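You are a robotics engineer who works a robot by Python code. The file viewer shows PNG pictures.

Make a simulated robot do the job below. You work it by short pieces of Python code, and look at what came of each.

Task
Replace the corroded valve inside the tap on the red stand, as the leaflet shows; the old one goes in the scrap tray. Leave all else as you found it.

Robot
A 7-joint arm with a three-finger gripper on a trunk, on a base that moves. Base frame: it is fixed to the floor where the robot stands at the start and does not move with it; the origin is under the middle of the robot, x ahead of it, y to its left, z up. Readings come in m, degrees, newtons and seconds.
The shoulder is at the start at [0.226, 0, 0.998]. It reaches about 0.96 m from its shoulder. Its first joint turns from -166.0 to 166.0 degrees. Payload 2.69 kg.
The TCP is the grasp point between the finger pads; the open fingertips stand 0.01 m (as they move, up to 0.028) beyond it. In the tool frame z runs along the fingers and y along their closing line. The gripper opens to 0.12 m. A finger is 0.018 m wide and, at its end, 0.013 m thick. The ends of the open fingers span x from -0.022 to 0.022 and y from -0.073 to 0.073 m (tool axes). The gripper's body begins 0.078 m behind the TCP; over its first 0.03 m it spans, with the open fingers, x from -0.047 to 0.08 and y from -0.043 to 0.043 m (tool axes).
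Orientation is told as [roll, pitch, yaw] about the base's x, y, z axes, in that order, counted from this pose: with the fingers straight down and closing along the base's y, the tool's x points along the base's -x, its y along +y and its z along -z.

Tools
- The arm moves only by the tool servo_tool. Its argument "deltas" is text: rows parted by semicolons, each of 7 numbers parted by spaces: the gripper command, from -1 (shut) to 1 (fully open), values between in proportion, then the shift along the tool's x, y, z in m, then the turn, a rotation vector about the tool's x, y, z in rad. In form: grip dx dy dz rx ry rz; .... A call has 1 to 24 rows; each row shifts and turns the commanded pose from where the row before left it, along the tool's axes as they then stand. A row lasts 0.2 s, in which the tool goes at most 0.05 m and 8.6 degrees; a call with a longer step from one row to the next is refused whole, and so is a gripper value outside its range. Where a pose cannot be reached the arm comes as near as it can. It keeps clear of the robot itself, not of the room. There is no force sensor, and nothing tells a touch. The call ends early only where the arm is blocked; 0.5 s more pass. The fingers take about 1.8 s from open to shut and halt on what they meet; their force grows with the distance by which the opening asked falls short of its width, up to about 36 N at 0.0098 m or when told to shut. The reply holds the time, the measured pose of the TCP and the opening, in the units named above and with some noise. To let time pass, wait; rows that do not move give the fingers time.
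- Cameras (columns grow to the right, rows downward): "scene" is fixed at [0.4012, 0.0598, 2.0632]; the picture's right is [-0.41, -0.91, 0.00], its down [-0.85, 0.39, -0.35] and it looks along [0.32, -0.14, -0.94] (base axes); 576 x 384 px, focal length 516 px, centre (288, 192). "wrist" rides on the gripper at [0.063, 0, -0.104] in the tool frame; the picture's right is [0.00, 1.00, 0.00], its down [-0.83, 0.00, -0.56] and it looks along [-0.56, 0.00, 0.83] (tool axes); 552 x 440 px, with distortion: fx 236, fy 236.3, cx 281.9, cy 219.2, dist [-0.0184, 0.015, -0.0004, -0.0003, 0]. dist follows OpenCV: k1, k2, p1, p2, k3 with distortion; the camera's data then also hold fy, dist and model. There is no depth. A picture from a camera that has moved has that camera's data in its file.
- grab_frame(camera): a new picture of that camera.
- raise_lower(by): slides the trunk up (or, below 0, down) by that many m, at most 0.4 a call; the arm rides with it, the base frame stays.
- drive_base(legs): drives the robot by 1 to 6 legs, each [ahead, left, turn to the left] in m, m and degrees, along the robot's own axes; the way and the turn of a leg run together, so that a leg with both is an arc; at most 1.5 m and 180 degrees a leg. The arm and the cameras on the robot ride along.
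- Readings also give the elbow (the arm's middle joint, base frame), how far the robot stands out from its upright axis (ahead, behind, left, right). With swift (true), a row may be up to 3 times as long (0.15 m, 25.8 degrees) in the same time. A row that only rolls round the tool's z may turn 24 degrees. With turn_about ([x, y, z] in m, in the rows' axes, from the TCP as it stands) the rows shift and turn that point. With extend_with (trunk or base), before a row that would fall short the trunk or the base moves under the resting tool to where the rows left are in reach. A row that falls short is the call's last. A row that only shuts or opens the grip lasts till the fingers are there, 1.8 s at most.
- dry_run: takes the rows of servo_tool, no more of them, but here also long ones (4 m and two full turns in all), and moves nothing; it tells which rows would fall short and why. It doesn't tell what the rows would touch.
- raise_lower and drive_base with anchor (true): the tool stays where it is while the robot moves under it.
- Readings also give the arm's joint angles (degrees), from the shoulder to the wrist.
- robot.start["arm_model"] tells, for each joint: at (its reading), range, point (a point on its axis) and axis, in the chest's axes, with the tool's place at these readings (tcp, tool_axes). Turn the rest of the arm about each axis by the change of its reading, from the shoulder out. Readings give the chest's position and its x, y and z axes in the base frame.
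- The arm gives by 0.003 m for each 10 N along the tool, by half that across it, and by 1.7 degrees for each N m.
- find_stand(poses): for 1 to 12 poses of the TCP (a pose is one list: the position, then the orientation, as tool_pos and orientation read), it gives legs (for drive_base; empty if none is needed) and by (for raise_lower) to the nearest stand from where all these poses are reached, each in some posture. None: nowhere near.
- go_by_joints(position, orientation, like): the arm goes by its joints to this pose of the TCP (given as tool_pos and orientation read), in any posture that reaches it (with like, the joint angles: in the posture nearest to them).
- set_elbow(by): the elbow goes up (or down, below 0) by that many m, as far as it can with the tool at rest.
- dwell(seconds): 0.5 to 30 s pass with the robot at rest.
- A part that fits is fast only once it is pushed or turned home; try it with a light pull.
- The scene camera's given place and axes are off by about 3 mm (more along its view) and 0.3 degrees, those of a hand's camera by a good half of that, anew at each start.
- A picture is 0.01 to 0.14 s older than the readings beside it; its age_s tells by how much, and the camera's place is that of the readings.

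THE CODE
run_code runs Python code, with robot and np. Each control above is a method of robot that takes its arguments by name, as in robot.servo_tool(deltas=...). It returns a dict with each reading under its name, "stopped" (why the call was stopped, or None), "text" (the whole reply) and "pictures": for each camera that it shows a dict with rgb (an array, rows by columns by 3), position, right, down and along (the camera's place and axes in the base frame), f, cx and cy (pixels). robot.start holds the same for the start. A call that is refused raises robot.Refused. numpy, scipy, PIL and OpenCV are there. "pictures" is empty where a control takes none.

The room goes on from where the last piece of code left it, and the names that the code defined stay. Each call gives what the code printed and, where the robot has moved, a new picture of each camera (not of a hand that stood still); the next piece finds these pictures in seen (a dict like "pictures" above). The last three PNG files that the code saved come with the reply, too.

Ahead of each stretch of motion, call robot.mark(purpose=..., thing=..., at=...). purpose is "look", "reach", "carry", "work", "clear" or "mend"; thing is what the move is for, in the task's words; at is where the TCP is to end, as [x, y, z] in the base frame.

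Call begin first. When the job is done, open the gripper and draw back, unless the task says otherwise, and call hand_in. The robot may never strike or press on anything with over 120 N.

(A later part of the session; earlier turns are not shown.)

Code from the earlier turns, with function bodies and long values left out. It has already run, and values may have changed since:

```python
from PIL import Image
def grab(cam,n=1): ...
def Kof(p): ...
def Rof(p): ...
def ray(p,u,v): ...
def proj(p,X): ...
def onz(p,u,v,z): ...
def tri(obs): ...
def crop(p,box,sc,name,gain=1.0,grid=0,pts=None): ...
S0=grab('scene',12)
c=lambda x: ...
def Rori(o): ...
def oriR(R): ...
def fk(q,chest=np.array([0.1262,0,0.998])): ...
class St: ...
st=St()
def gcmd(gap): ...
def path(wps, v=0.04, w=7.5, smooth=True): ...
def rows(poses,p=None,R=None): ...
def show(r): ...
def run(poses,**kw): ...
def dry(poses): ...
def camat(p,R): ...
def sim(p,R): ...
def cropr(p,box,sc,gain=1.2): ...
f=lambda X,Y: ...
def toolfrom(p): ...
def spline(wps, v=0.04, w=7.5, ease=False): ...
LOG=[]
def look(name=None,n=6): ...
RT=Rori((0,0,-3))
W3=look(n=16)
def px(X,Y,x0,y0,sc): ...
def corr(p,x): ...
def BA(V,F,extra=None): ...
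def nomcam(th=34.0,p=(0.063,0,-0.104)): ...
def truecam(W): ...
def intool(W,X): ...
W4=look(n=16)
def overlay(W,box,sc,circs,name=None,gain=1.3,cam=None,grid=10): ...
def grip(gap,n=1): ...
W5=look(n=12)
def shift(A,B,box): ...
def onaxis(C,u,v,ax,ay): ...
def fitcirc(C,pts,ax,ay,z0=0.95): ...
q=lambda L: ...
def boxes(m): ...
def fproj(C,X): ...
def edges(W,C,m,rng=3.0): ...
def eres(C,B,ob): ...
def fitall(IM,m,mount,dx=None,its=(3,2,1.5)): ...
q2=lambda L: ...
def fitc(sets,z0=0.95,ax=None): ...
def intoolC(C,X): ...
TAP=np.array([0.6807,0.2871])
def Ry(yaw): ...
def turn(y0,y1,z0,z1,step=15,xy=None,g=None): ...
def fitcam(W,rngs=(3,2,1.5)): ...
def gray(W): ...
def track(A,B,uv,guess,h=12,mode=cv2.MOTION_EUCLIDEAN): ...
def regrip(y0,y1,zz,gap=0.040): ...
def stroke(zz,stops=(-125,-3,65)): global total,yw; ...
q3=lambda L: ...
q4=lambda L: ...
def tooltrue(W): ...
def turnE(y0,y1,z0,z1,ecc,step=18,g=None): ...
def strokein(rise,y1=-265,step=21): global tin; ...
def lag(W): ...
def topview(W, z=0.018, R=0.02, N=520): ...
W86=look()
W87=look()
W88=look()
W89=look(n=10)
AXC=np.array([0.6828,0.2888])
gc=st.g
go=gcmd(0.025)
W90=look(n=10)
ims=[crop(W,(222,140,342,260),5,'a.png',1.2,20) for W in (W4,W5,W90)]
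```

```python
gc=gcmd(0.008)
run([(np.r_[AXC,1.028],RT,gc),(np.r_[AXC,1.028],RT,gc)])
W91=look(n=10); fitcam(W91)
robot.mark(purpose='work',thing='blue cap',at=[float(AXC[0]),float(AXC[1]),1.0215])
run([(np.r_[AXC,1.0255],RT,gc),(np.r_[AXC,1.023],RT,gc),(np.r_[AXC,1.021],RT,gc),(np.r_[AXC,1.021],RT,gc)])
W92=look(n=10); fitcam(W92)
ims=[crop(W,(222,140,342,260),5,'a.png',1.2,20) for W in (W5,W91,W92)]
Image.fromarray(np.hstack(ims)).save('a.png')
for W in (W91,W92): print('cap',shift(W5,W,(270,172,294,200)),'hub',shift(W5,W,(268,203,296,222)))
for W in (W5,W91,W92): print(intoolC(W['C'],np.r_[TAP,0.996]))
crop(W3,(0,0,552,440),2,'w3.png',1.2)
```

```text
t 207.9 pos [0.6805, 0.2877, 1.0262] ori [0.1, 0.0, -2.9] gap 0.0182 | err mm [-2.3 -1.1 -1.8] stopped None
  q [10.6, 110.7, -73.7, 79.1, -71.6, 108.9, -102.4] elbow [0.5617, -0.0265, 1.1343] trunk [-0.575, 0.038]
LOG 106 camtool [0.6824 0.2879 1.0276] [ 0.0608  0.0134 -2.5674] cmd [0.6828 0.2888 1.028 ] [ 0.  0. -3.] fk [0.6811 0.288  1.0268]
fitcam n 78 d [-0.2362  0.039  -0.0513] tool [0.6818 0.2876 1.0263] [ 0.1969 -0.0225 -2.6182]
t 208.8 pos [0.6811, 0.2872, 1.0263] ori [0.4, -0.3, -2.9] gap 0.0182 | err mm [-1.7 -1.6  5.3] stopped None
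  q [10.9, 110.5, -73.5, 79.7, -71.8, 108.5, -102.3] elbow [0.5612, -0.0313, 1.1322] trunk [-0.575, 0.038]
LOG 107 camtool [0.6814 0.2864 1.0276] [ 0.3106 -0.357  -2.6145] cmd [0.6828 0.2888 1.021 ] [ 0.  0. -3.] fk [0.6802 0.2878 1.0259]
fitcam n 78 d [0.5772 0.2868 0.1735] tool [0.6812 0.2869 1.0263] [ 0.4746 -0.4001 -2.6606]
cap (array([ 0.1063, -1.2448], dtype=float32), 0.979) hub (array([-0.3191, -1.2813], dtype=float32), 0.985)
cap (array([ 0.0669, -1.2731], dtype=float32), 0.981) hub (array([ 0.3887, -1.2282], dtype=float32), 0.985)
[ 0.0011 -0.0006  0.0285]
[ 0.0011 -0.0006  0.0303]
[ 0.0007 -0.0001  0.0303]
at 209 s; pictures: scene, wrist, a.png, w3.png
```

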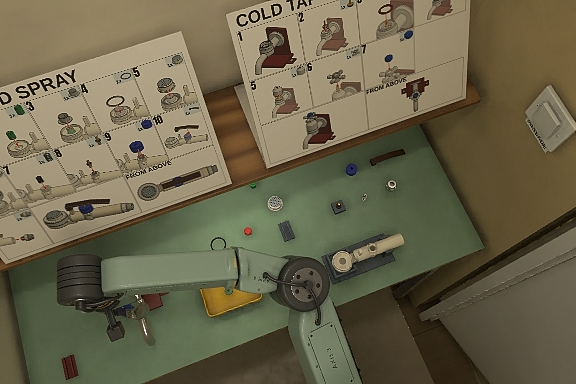

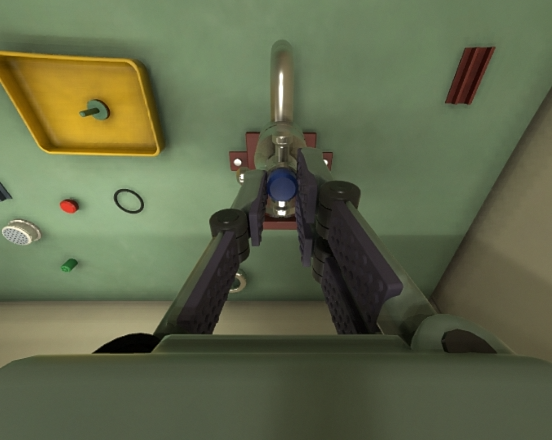

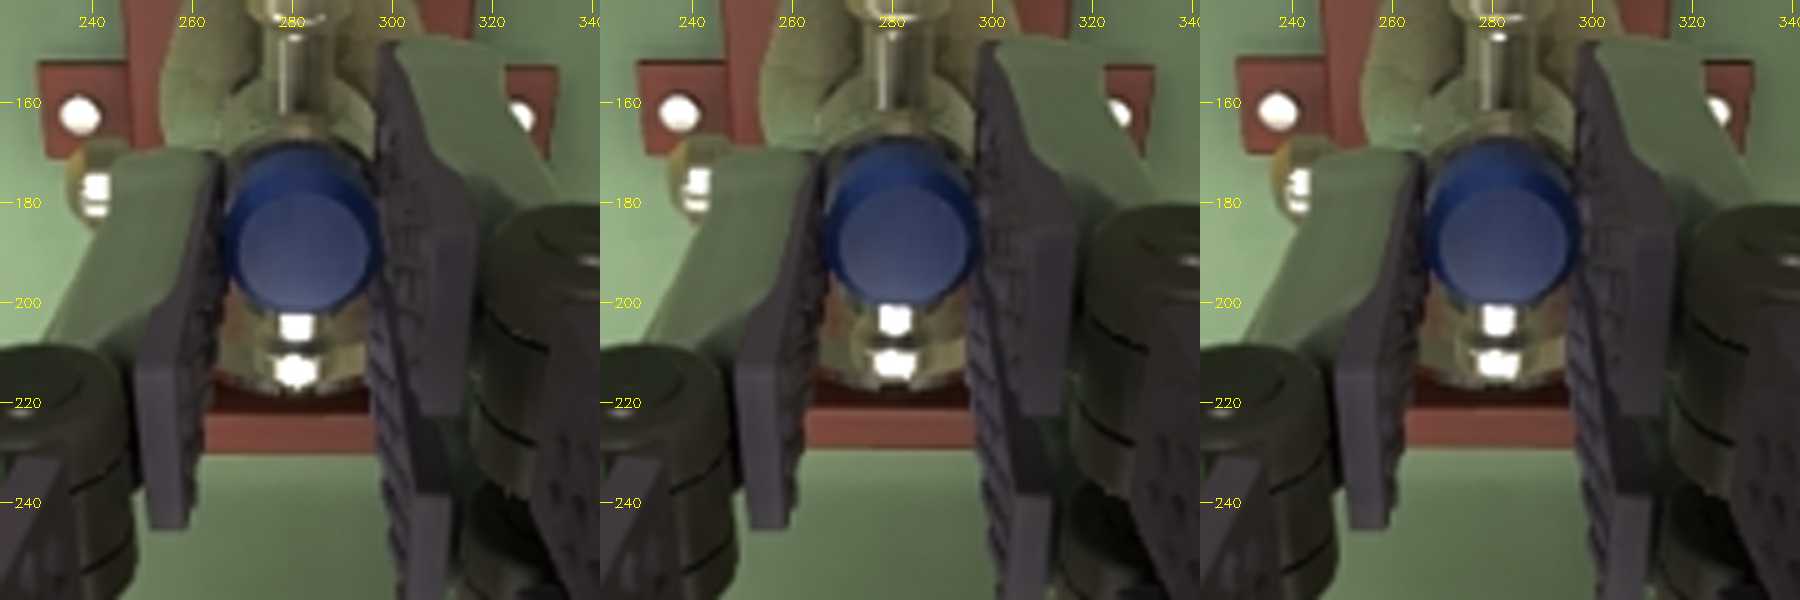

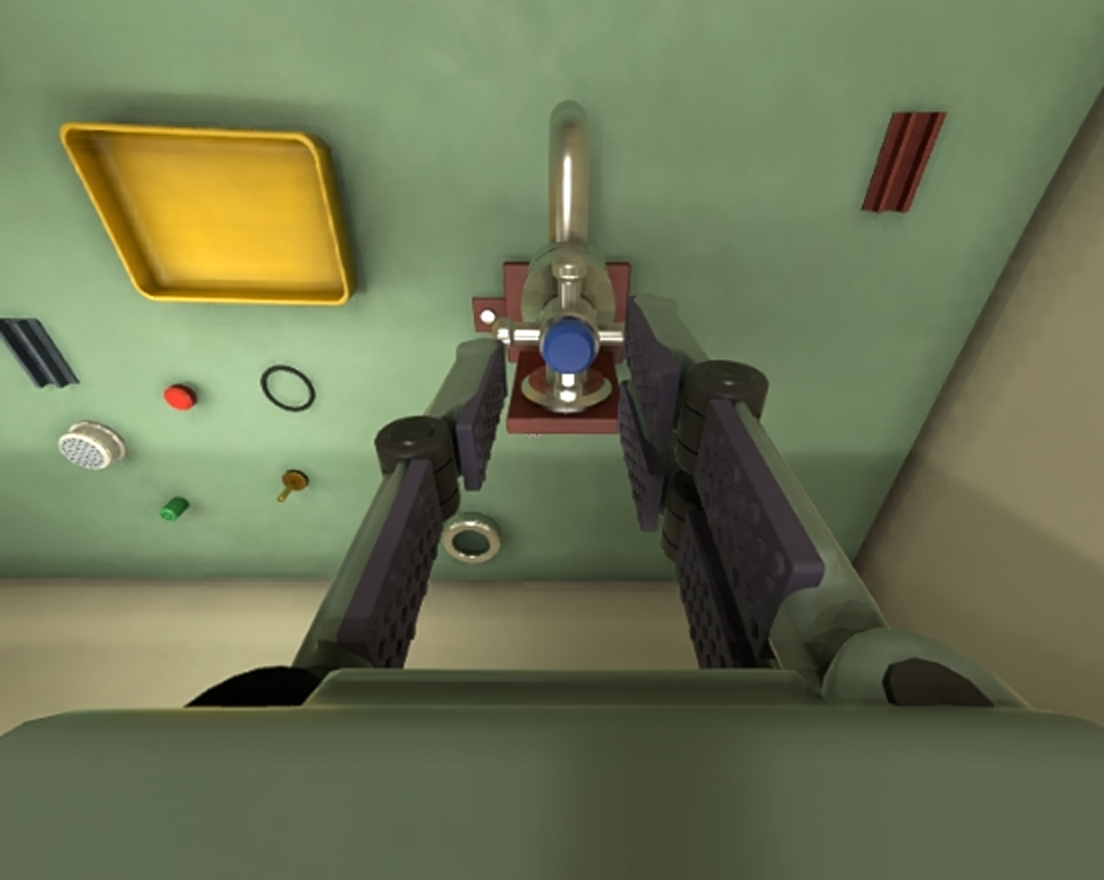

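```python
run([(np.r_[AXC,1.0245],RT,gc),(np.r_[AXC,1.0275],RT,gc),(np.r_[AXC,1.0293],RT,gc)])
W93=look(n=12); fitcam(W93)
ims=[crop(W,(222,140,342,260),5,'a.png',1.2,20) for W in (W91,W92,W93)]
Image.fromarray(np.hstack(ims)).save('a.png')
for W in (W91,W92,W93): print('cap',shift(W91,W,(270,171,294,199)),'hub',shift(W91,W,(268,202,296,220)),'arm',shift(W91,W,(272,140,292,166)))
for W in (W5,W91,W92,W93): print(intoolC(W['C'],np.r_[TAP,0.996]))
```

```text
t 209.7 pos [0.6816, 0.2874, 1.0264] ori [-0.2, 0.2, -2.9] gap 0.0182 | err mm [-1.2 -1.4 -2.9] stopped None
  q [10.5, 110.7, -73.7, 79.0, -71.6, 109.1, -102.5] elbow [0.5617, -0.0284, 1.1341] trunk [-0.575, 0.038]
LOG 108 camtool [0.6827 0.2871 1.0283] [-0.1922  0.1379 -2.6303] cmd [0.6828 0.2888 1.0293] [ 0.  0. -3.] fk [0.6809 0.2878 1.0267]
fitcam n 78 d [ 0.4914 -0.4223  0.3075] tool [0.6818 0.2875 1.0265] [-0.0585  0.1172 -2.6252]
cap (array([0., 0.], dtype=float32), 1.0) hub (array([0., 0.], dtype=float32), 1.0) arm (array([0., 0.], dtype=float32), 1.0)
cap (array([-0.0258,  0.005 ], dtype=float32), 0.996) hub (array([0.6659, 0.0569], dtype=float32), 0.993) arm (array([0.8297, 0.2289], dtype=float32), 0.945)
cap (array([-0.0319,  0.0325], dtype=float32), 0.995) hub (array([0.7697, 0.2098], dtype=float32), 0.992) arm (array([0.956 , 0.2087], dtype=float32), 0.957)
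[ 0.0011 -0.0006  0.0285]
[ 0.0011 -0.0006  0.0303]
[ 0.0007 -0.0001  0.0303]
[ 0.0011 -0.0005  0.0305]
at 210 s; pictures: scene, wrist, a.png
```

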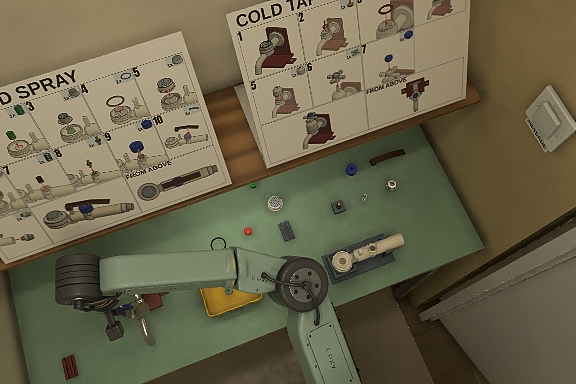

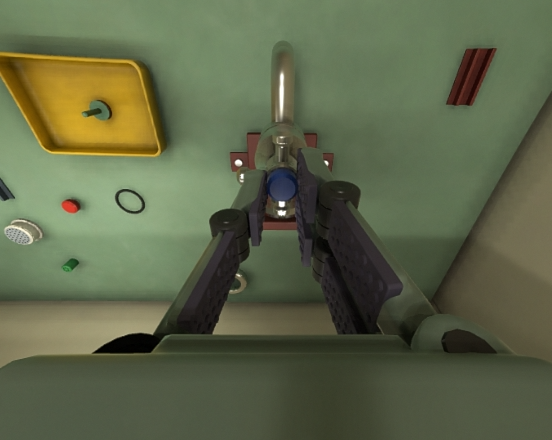

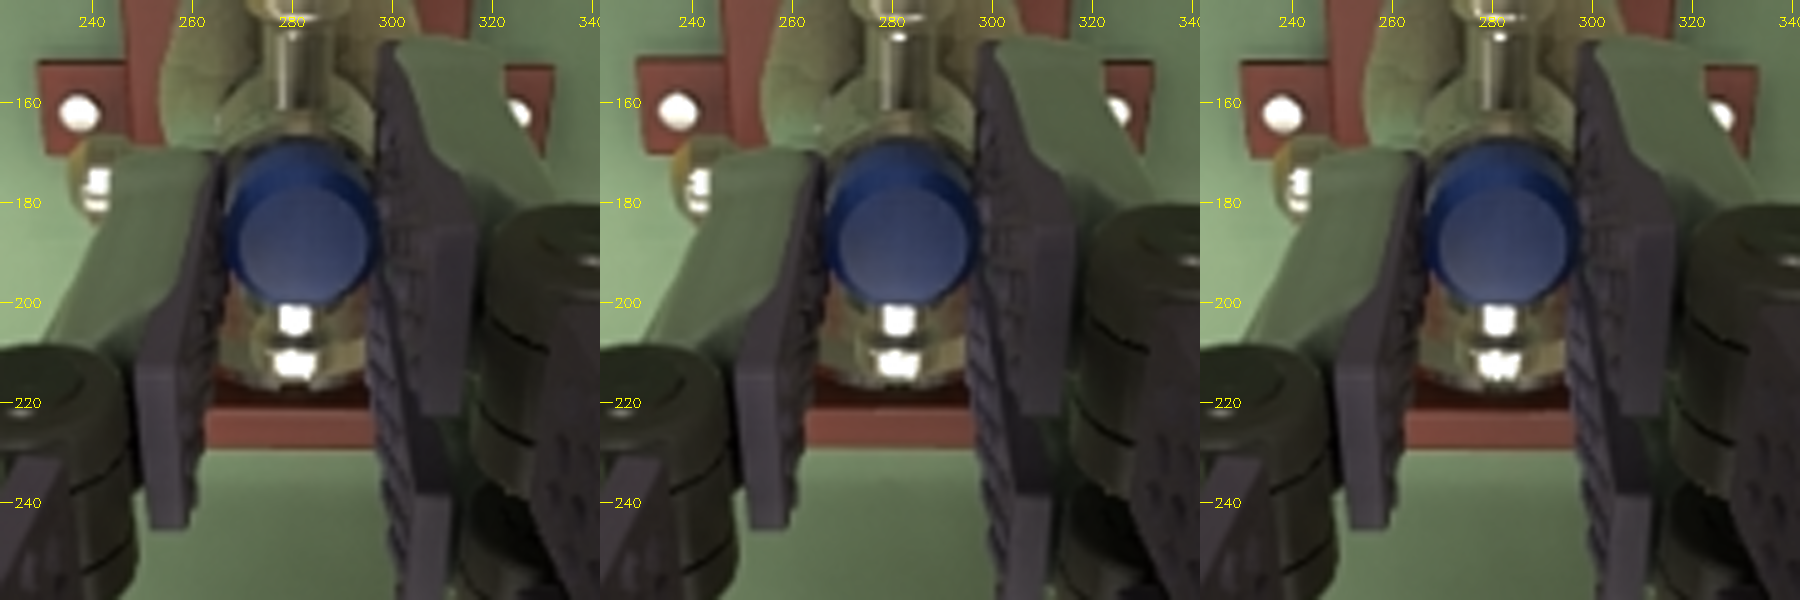

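```python
robot.mark(purpose='clear',thing='blue cap',at=[0.57,0.26,1.10])
go=gcmd(0.04)
run([(np.r_[AXC,1.0275],RT,gc),(np.r_[AXC,1.0275],RT,go),(np.r_[AXC,1.036],RT,go),(np.r_[AXC,1.046],RT,go)])
W94=look(n=10); fitcam(W94)
ims=[crop(W,(222,125,342,245),5,'a.png',1.2,20) for W in (W3,W4,W94)]
Image.fromarray(np.hstack(ims)).save('a.png')
for W in (W3,W4):
    fitcam(W)
for W in (W3,W4,W94): print(intoolC(W['C'],np.r_[TAP,0.996]))
for A in (W3,W4):
    print('cap',shift(A,W94,(272,160,296,186)),'armfar',shift(A,W94,(272,188,296,206)),'armnear',shift(A,W94,(274,128,294,156)))
```

```text
t 211.3 pos [0.6829, 0.2895, 1.0442] ori [-0.2, 0.2, -2.9] gap 0.04 | err mm [ 0.1  0.7 -1.8] stopped None
  q [9.5, 112.1, -73.1, 76.5, -70.9, 110.6, -103.3] elbow [0.5571, -0.0205, 1.143] trunk [-0.575, 0.038]
LOG 109 camtool [0.6819 0.2895 1.0454] [-0.0999  0.1439 -2.6664] cmd [0.6828 0.2888 1.046 ] [ 0.  0. -3.] fk [0.6807 0.2892 1.0444]
fitcam n 95 d [-0.688   0.2804  0.1107] tool [0.6815 0.2887 1.0441] [-0.0164  0.1062 -2.6547]
fitcam n 85 d [-0.4611  0.6054  0.1207] tool [0.6755 0.2858 1.0575] [ 0.076  -0.178  -2.7362]
fitcam n 79 d [-0.2369  0.1718  0.0366] tool [0.6813 0.2862 1.0378] [ 0.1436 -0.1077 -2.6723]
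[-0.0049  0.0015  0.0615]
[0.0007 0.0008 0.0418]
[ 0.0006 -0.0016  0.0482]
cap (array([-3.5208, -0.2255], dtype=float32), 0.864) armfar (array([-3.9891,  2.3129], dtype=float32), 0.974) armnear None
cap (array([-3.462 , -3.4937], dtype=float32), 0.948) armfar (array([-2.748 , -4.0706], dtype=float32), 0.991) armnear (array([-2.7888, -2.5927], dtype=float32), 0.934)
at 211 s; pictures: scene, wrist, a.png
```

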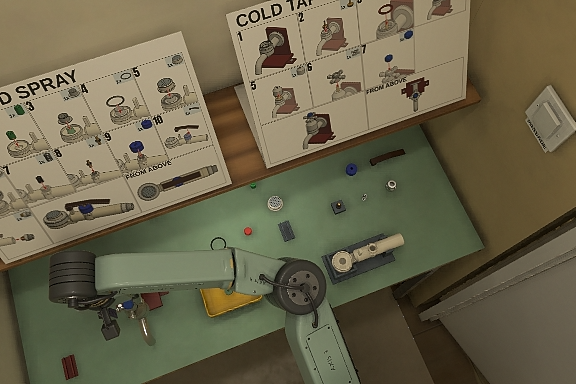

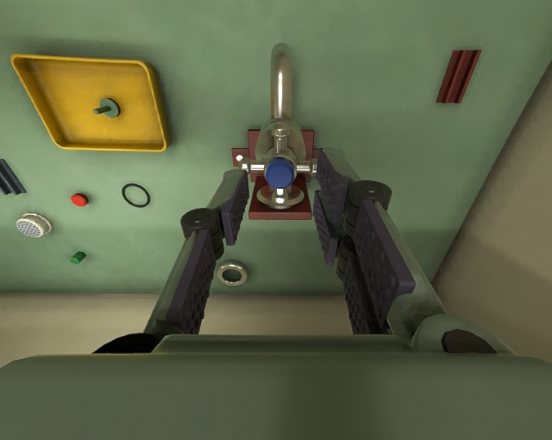

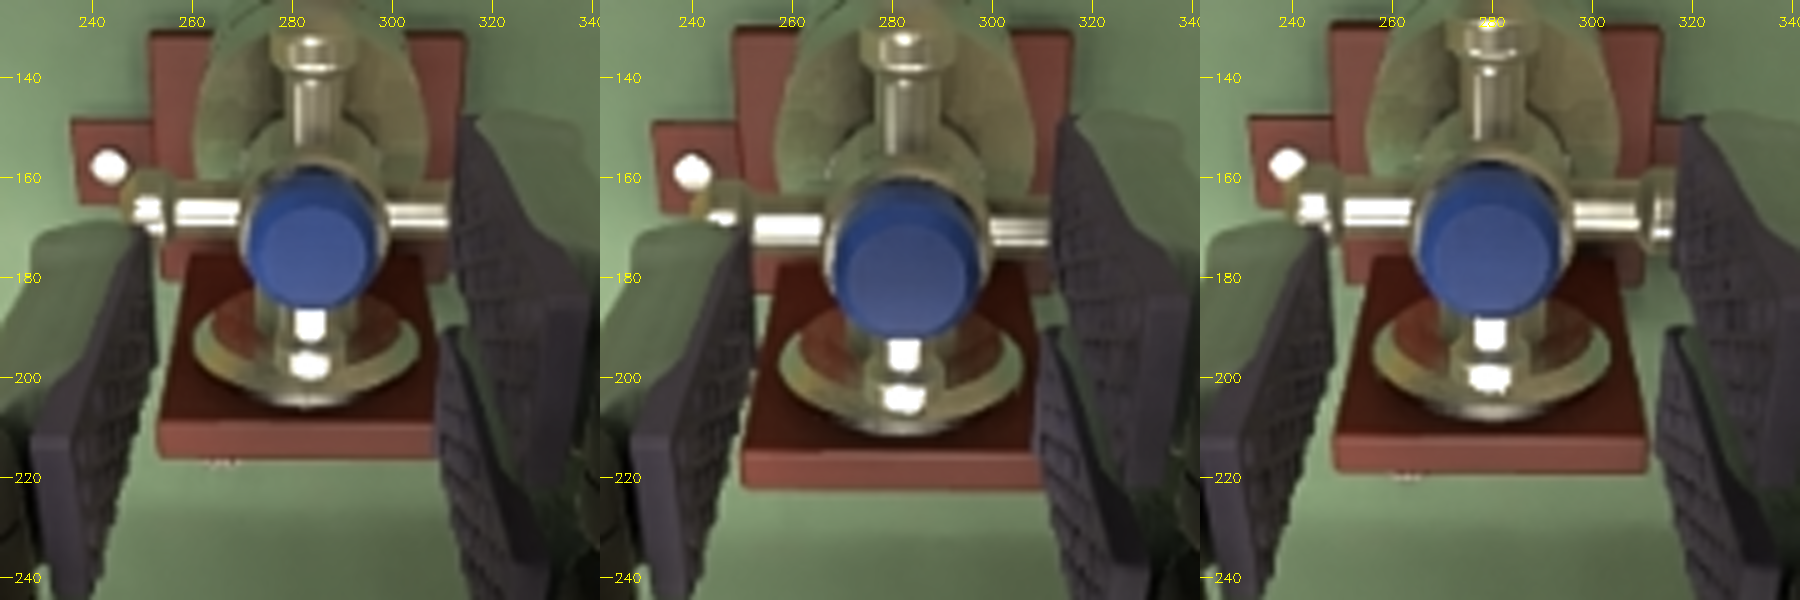

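```python
from scipy.ndimage import map_coordinates
def capfit(W,c0):
    a=np.array(W['rgb'],float); b=(a[...,2]-a[...,0])/(a.sum(2)+30)
    # outline of blue region
    pts=[]
    for th in np.radians(np.arange(0,360,6)):
        r=np.arange(8,20,0.1); u=c0[0]+r*np.cos(th); v=c0[1]+r*np.sin(th)
        p=map_coordinates(a[...,2]-a[...,0],[v,u],order=1)
        i=np.where(p<18)[0]
        if len(i): pts.append((u[i[0]],v[i[0]]))
    pts=np.array(pts); return pts.mean(0),pts
ims=[]
for n,W,c in (('W3',W3,(284,173)),('W4',W4,(283,177)),('W90',W90,(281,185)),('W94',W94,(279,174))):
    m,pts=capfit(W,c); m,pts=capfit(W,m); print(n,m,np.ptp(pts,axis=0))
    x0,y0=int(round(m[0]))-25,int(round(m[1]))-25
    ims.append(crop(W,(x0,y0,x0+50,y0+50),9,'a.png',1.3,10))
    a=np.array(W['rgb'],float)
    u=m[0]+np.arange(-19,19.1,1); 
    for dv in (0,):
        print(' R',np.round(map_coordinates(a[...,0],[np.full_like(u,m[1]+dv),u],order=1)).astype(int))
Image.fromarray(np.hstack(ims)).save('a.png')
```

```text
W3 [283.8131 173.1993] [26.1559 28.1   ]
 R [ 59  57  54  52  69 109  92  53  42  46  53  55  55  55  55  55  55  55
  55  54  54  54  54  54  54  54  54  53  55  53  34  32  65 101  86  42
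  31  33  37]
W4 [282.6537 177.2947] [28.8939 30.6313]
 R [ 54  54  71 123 114  58  33  35  47  53  53  53  53  53  53  53  52  52
  52  51  52  51  51  51  50  50  49  49  48  49  47  32  24  34  74  87
  62  34  25]
W90 [281.1435 184.7896] [30.0742 32.2085]
 R [ 42  72 117 141  67  19  17  27  47  51  51  51  51  51  51  51  51  52
  51  50  49  49  49  48  48  47  46  46  45  44  44  41  23  13  16  33
  57  46  32]
W94 [279.249 173.632] [28.3222 30.4   ]
 R [ 79  76  74  81  99  94  51  42  45  54  54  54  55  54  53  53  54  54
  54  54  53  52  52  52  53  52  52  52  52  52  51  38  32  53 105 111
  72  33  25]
at 211 s; pictures: a.png
```

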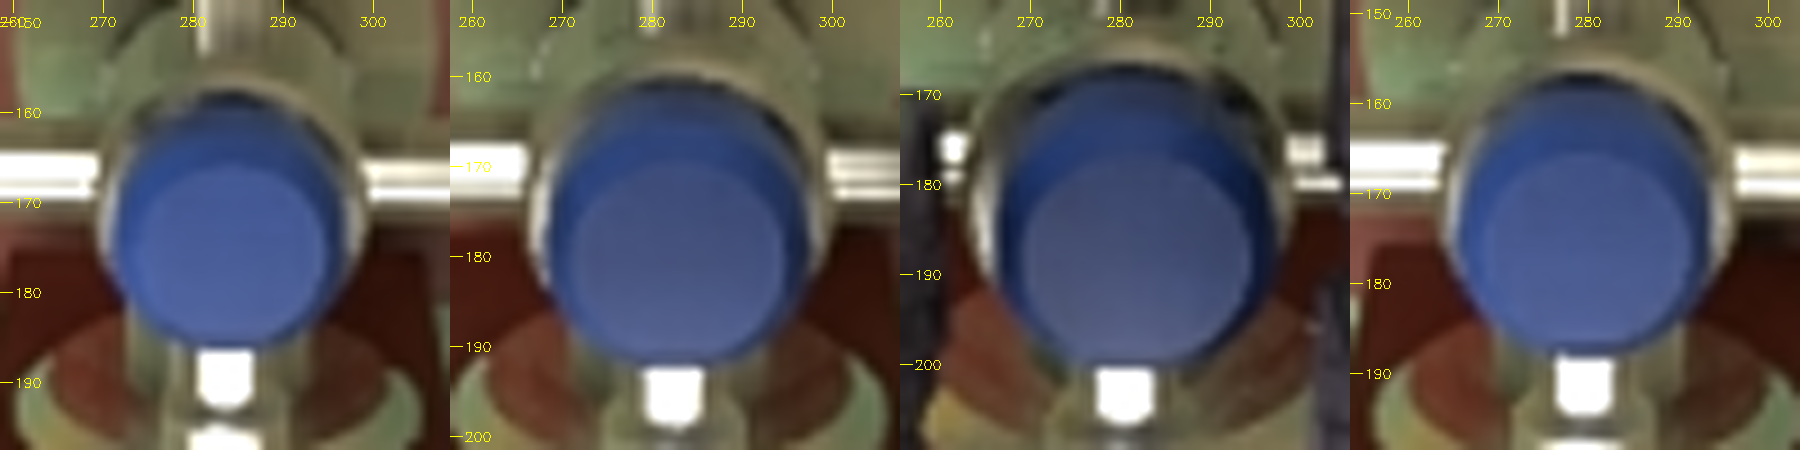

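```python
for i in range(84,len(LOG)):
    W=LOG[i]
    if 'tp' not in W: continue
    r=W['r']; f=fk(r['joint angles'],np.array(r['chest position']))[0]
    print(i,'t',r['time'],'gap',r['finger_gap'],'cmd',np.round(W['cp'],4),'true-cmd',np.round((W['tp']-W['cp'])*1000,1),'truez %.4f'%W['tp'][2],'read',np.round((np.array(r['tool_pos'])-W['cp'])*1000,1),'fkz',round((f[2]-W['cp'][2])*1000,1),'ori',np.round(oriR(W['tR']),2))
```

```text
85 t 178.1 gap 0.0403 cmd [0.6821 0.2876 1.026 ] true-cmd [-1.2 -0.7 -0.6] truez 1.0254 read [ 0.  -1.1 -0.6] fkz -0.4 ori [ 0.11 -0.13 -2.6 ]
86 t 179.4 gap 0.0403 cmd [0.6823 0.2875 0.99  ] true-cmd [-0.2 -0.6 -0.9] truez 0.9891 read [ 0.5 -1.2 -1. ] fkz -0.2 ori [ 0.12 -0.2  -2.54]
87 t 181.0 gap 0.0403 cmd [0.6823 0.2875 0.9675] true-cmd [-1.1 -0.9  0.7] truez 0.9682 read [ 0.6 -1.3  1.5] fkz 1.6 ori [ 0.13 -0.23 -2.55]
88 t 181.5 gap 0.0403 cmd [0.6823 0.2875 0.962 ] true-cmd [-1.1 -0.7  6.4] truez 0.9684 read [ 0.5 -1.1  7.1] fkz 6.5 ori [ 0.25 -0.34 -2.5 ]
89 t 182.3 gap 0.0403 cmd [0.6823 0.2875 0.9707] true-cmd [-1.  -0.6 -2.4] truez 0.9683 read [ 0.6 -1.1 -1.6] fkz -1.5 ori [ 0.26 -0.21 -2.52]
90 t 185.7 gap 0.0744 cmd [0.641  0.394  0.8803] true-cmd [-1.1 -1.6 -2.2] truez 0.8781 read [-0.6 -1.3 -2.1] fkz -1.0 ori [ 0.1  -0.07 -2.54]
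91 t 186.7 gap 0.0577 cmd [0.642  0.3945 0.8807] true-cmd [-1.5 -0.9 -1.4] truez 0.8793 read [-0.9  0.1 -0.4] fkz -1.1 ori [ 0.07 -0.11 -2.62]
92 t 189.4 gap 0.0577 cmd [0.6821 0.2876 1.022 ] true-cmd [-2.4 -1.2 -1.1] truez 1.0209 read [-1.9 -0.8 -0.2] fkz -0.3 ori [ 0.05 -0.   -2.56]
93 t 190.1 gap 0.0577 cmd [0.6829 0.2884 1.0198] true-cmd [-0.9 -1.1 -1.3] truez 1.0185 read [ 0.3 -0.5 -1.5] fkz -0.4 ori [ 0.11 -0.13 -2.56]
94 t 191.2 gap 0.0577 cmd [0.6817 0.2883 1.0155] true-cmd [-1.  -0.9 -1.4] truez 1.0141 read [-1.7 -0.4 -0.9] fkz -1.0 ori [ 0.04 -0.11 -2.59]
95 t 192.5 gap 0.0577 cmd [0.6817 0.2883 0.997 ] true-cmd [-1.2 -0.9  6. ] truez 1.0030 read [-1.5 -1.5  6.4] fkz 6.1 ori [ 0.21 -0.28 -2.52]
96 t 193.3 gap 0.0577 cmd [0.6817 0.2883 1.006 ] true-cmd [-1.3 -0.9 -3.1] truez 1.0029 read [-1.4 -1.4 -2.5] fkz -3.4 ori [ 0.13 -0.26 -2.52]
100 t 201.2 gap 0.0185 cmd [0.6821 0.2876 1.034 ] true-cmd [-1.3 -1.6 -1.6] truez 1.0324 read [-2.4 -1.4 -0.9] fkz -1.1 ori [ 0.26 -0.11 -2.67]
101 t 201.9 gap 0.0185 cmd [0.6826 0.2887 1.0295] true-cmd [-0.9 -1.7 -0.9] truez 1.0286 read [-1.1 -0.7 -0.9] fkz -1.1 ori [ 0.21 -0.06 -2.63]
102 t 203.5 gap 0.0185 cmd [0.6825 0.2888 1.02  ] true-cmd [-1.2 -1.8  4.1] truez 1.0241 read [-2.1 -0.7  3.8] fkz 3.8 ori [ 0.32 -0.35 -2.69]
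103 t 205.0 gap 0.0185 cmd [0.6825 0.2888 1.0272] true-cmd [-1.7 -1.8 -2. ] truez 1.0252 read [-1.6 -0.7 -1.1] fkz -1.3 ori [ 0.25 -0.15 -2.61]
104 t 205.5 gap 0.0185 cmd [0.6825 0.2888 1.0292] true-cmd [-1.6 -1.6 -1.5] truez 1.0277 read [-1.9 -0.5 -1.7] fkz -0.7 ori [ 0.23 -0.05 -2.64]
105 t 207.0 gap 0.0249 cmd [0.6828 0.2888 1.028 ] true-cmd [-1.  -1.2 -1.8] truez 1.0262 read [-2.3 -1.1 -1.7] fkz -1.2 ori [ 0.21 -0.03 -2.61]
106 t 207.9 gap 0.0182 cmd [0.6828 0.2888 1.028 ] true-cmd [-1.  -1.2 -1.7] truez 1.0263 read [-2.3 -1.1 -1.8] fkz -1.2 ori [ 0.2  -0.02 -2.62]
107 t 208.8 gap 0.0182 cmd [0.6828 0.2888 1.021 ] true-cmd [-1.6 -1.9  5.3] truez 1.0263 read [-1.7 -1.6  5.3] fkz 4.9 ori [ 0.47 -0.4  -2.66]
108 t 209.7 gap 0.0182 cmd [0.6828 0.2888 1.0293] true-cmd [-1.  -1.3 -2.8] truez 1.0265 read [-1.2 -1.4 -2.9] fkz -2.6 ori [-0.06  0.12 -2.63]
109 t 211.3 gap 0.04 cmd [0.6828 0.2888 1.046 ] true-cmd [-1.3 -0.1 -1.9] truez 1.0441 read [ 0.1  0.7 -1.8] fkz -1.6 ori [-0.02  0.11 -2.65]
at 211 s; pictures: none, as the robot has not moved
```

```python
robot.mark(purpose='clear',thing='tap',at=[0.55,0.27,1.11])
P=spline([((0.675,0.288,1.07),RT,gcmd(0.06)),((0.62,0.28,1.10),RT,1.0),((0.55,0.27,1.11),RT,1.0)],v=0.03)
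run(P)
W95=look(n=8); S9=grab('scene',6)
a=crop(S0,(0,100,500,384),2,'a.png',1.2); b=crop(S9,(0,100,500,384),2,'a.png',1.2)
Image.fromarray(np.vstack([a,b])).save('a.png')
crop(W95,(0,0,552,440),2,'w.png',1.2)
```

```text
t 213.0 pos [0.5479, 0.2683, 1.1089] ori [-0.2, -0.1, -2.9] gap 0.1201 | err mm [-2.1 -1.7 -1.1] stopped None
  q [16.0, 118.6, -61.0, 93.7, -56.8, 113.2, -84.9] elbow [0.5335, -0.0562, 1.1864] trunk [-0.575, 0.038]
LOG 110 camtool [0.548  0.2687 1.1096] [-0.0303 -0.1438 -2.5864] cmd [0.55 0.27 1.11] [ 0.  0. -3.] fk [0.5469 0.2684 1.1098]
at 213 s; pictures: scene, wrist, a.png, w.png
```

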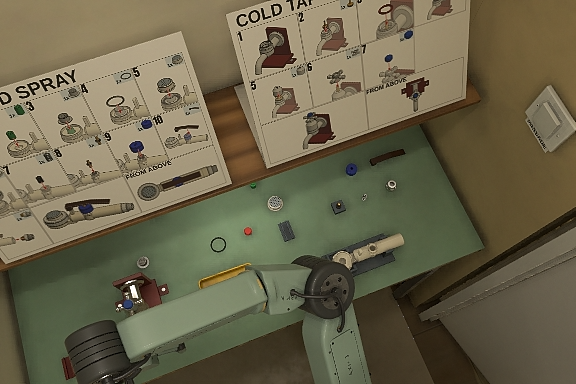

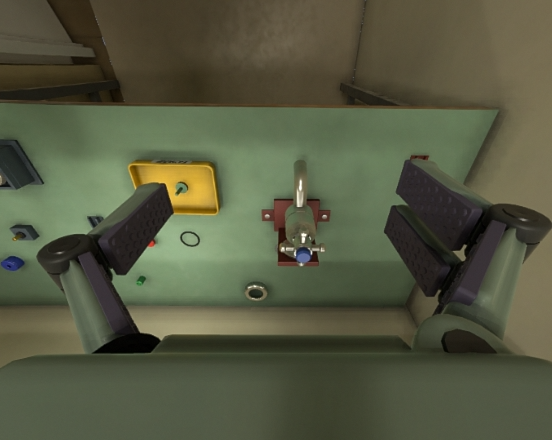

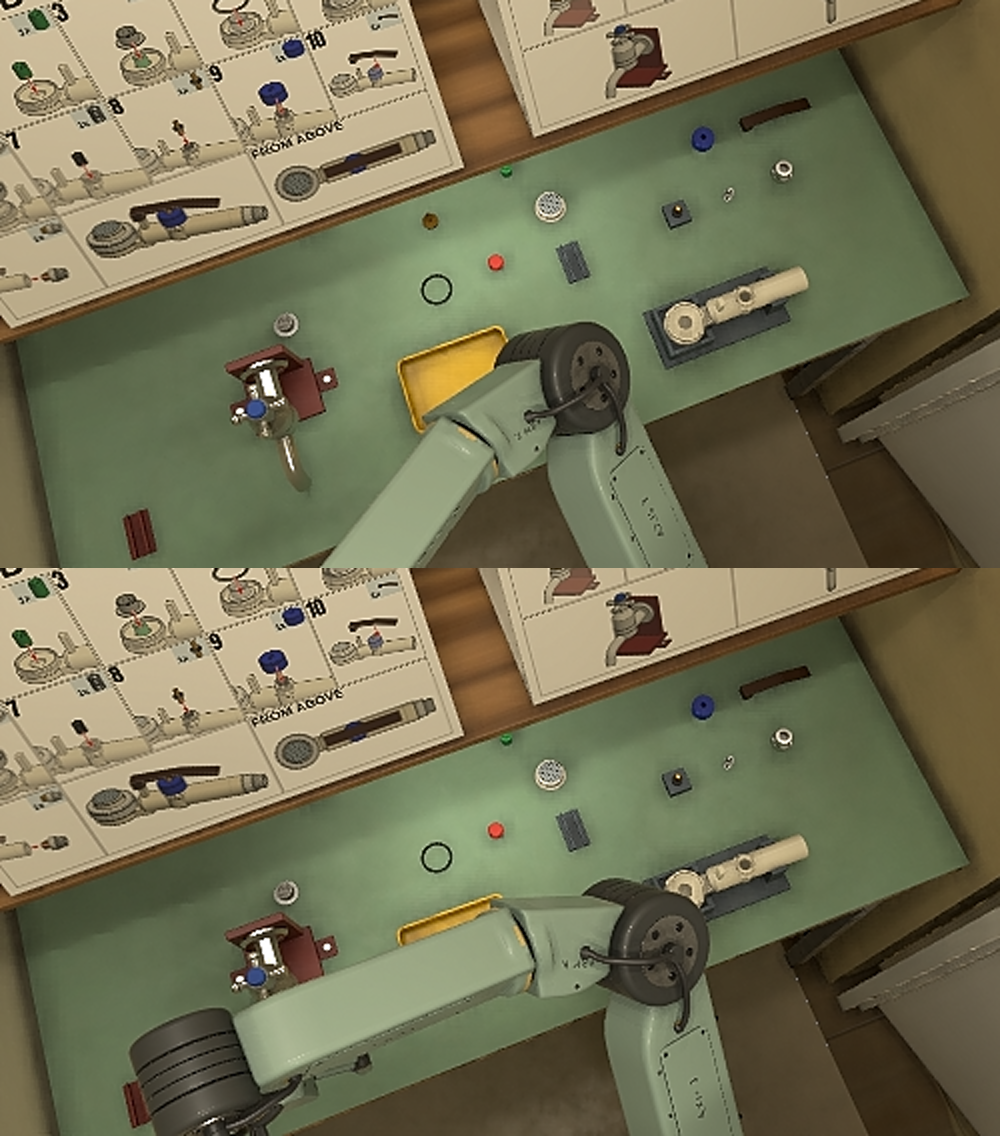

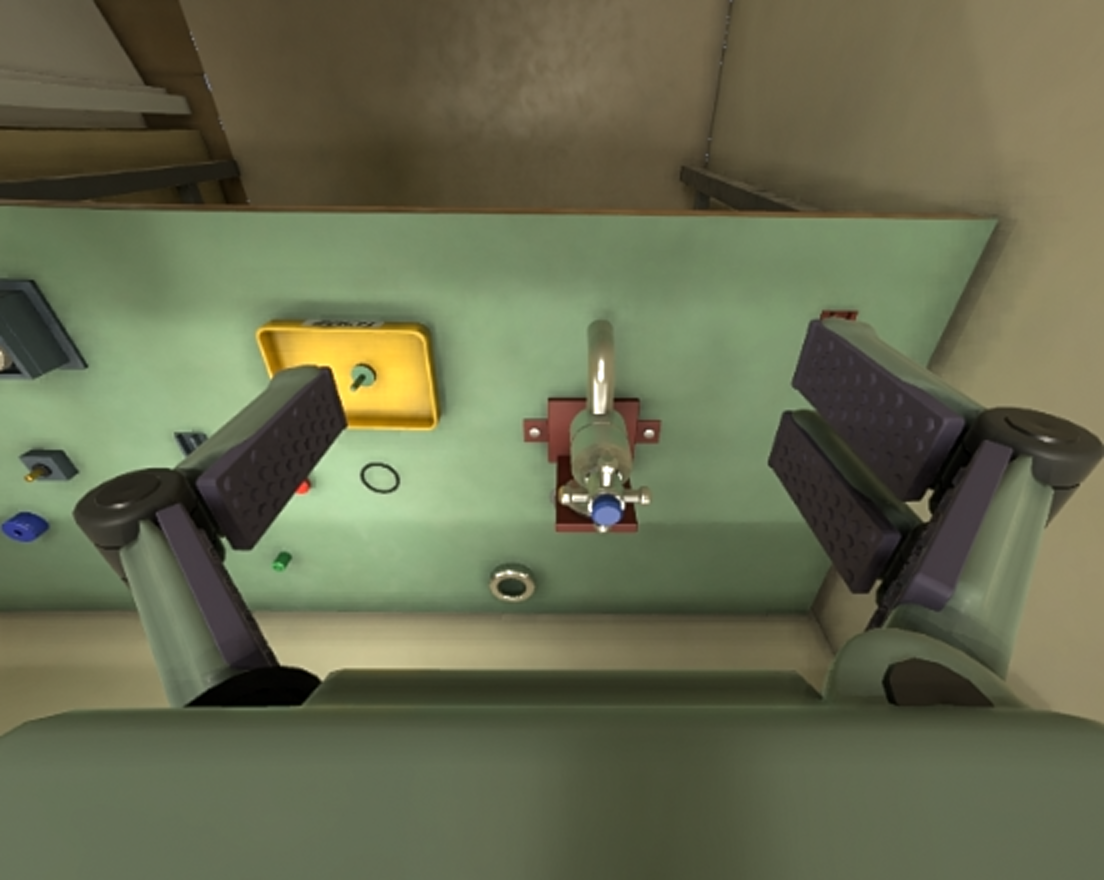

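Request:
hand_in()

```text
Handed in.
```

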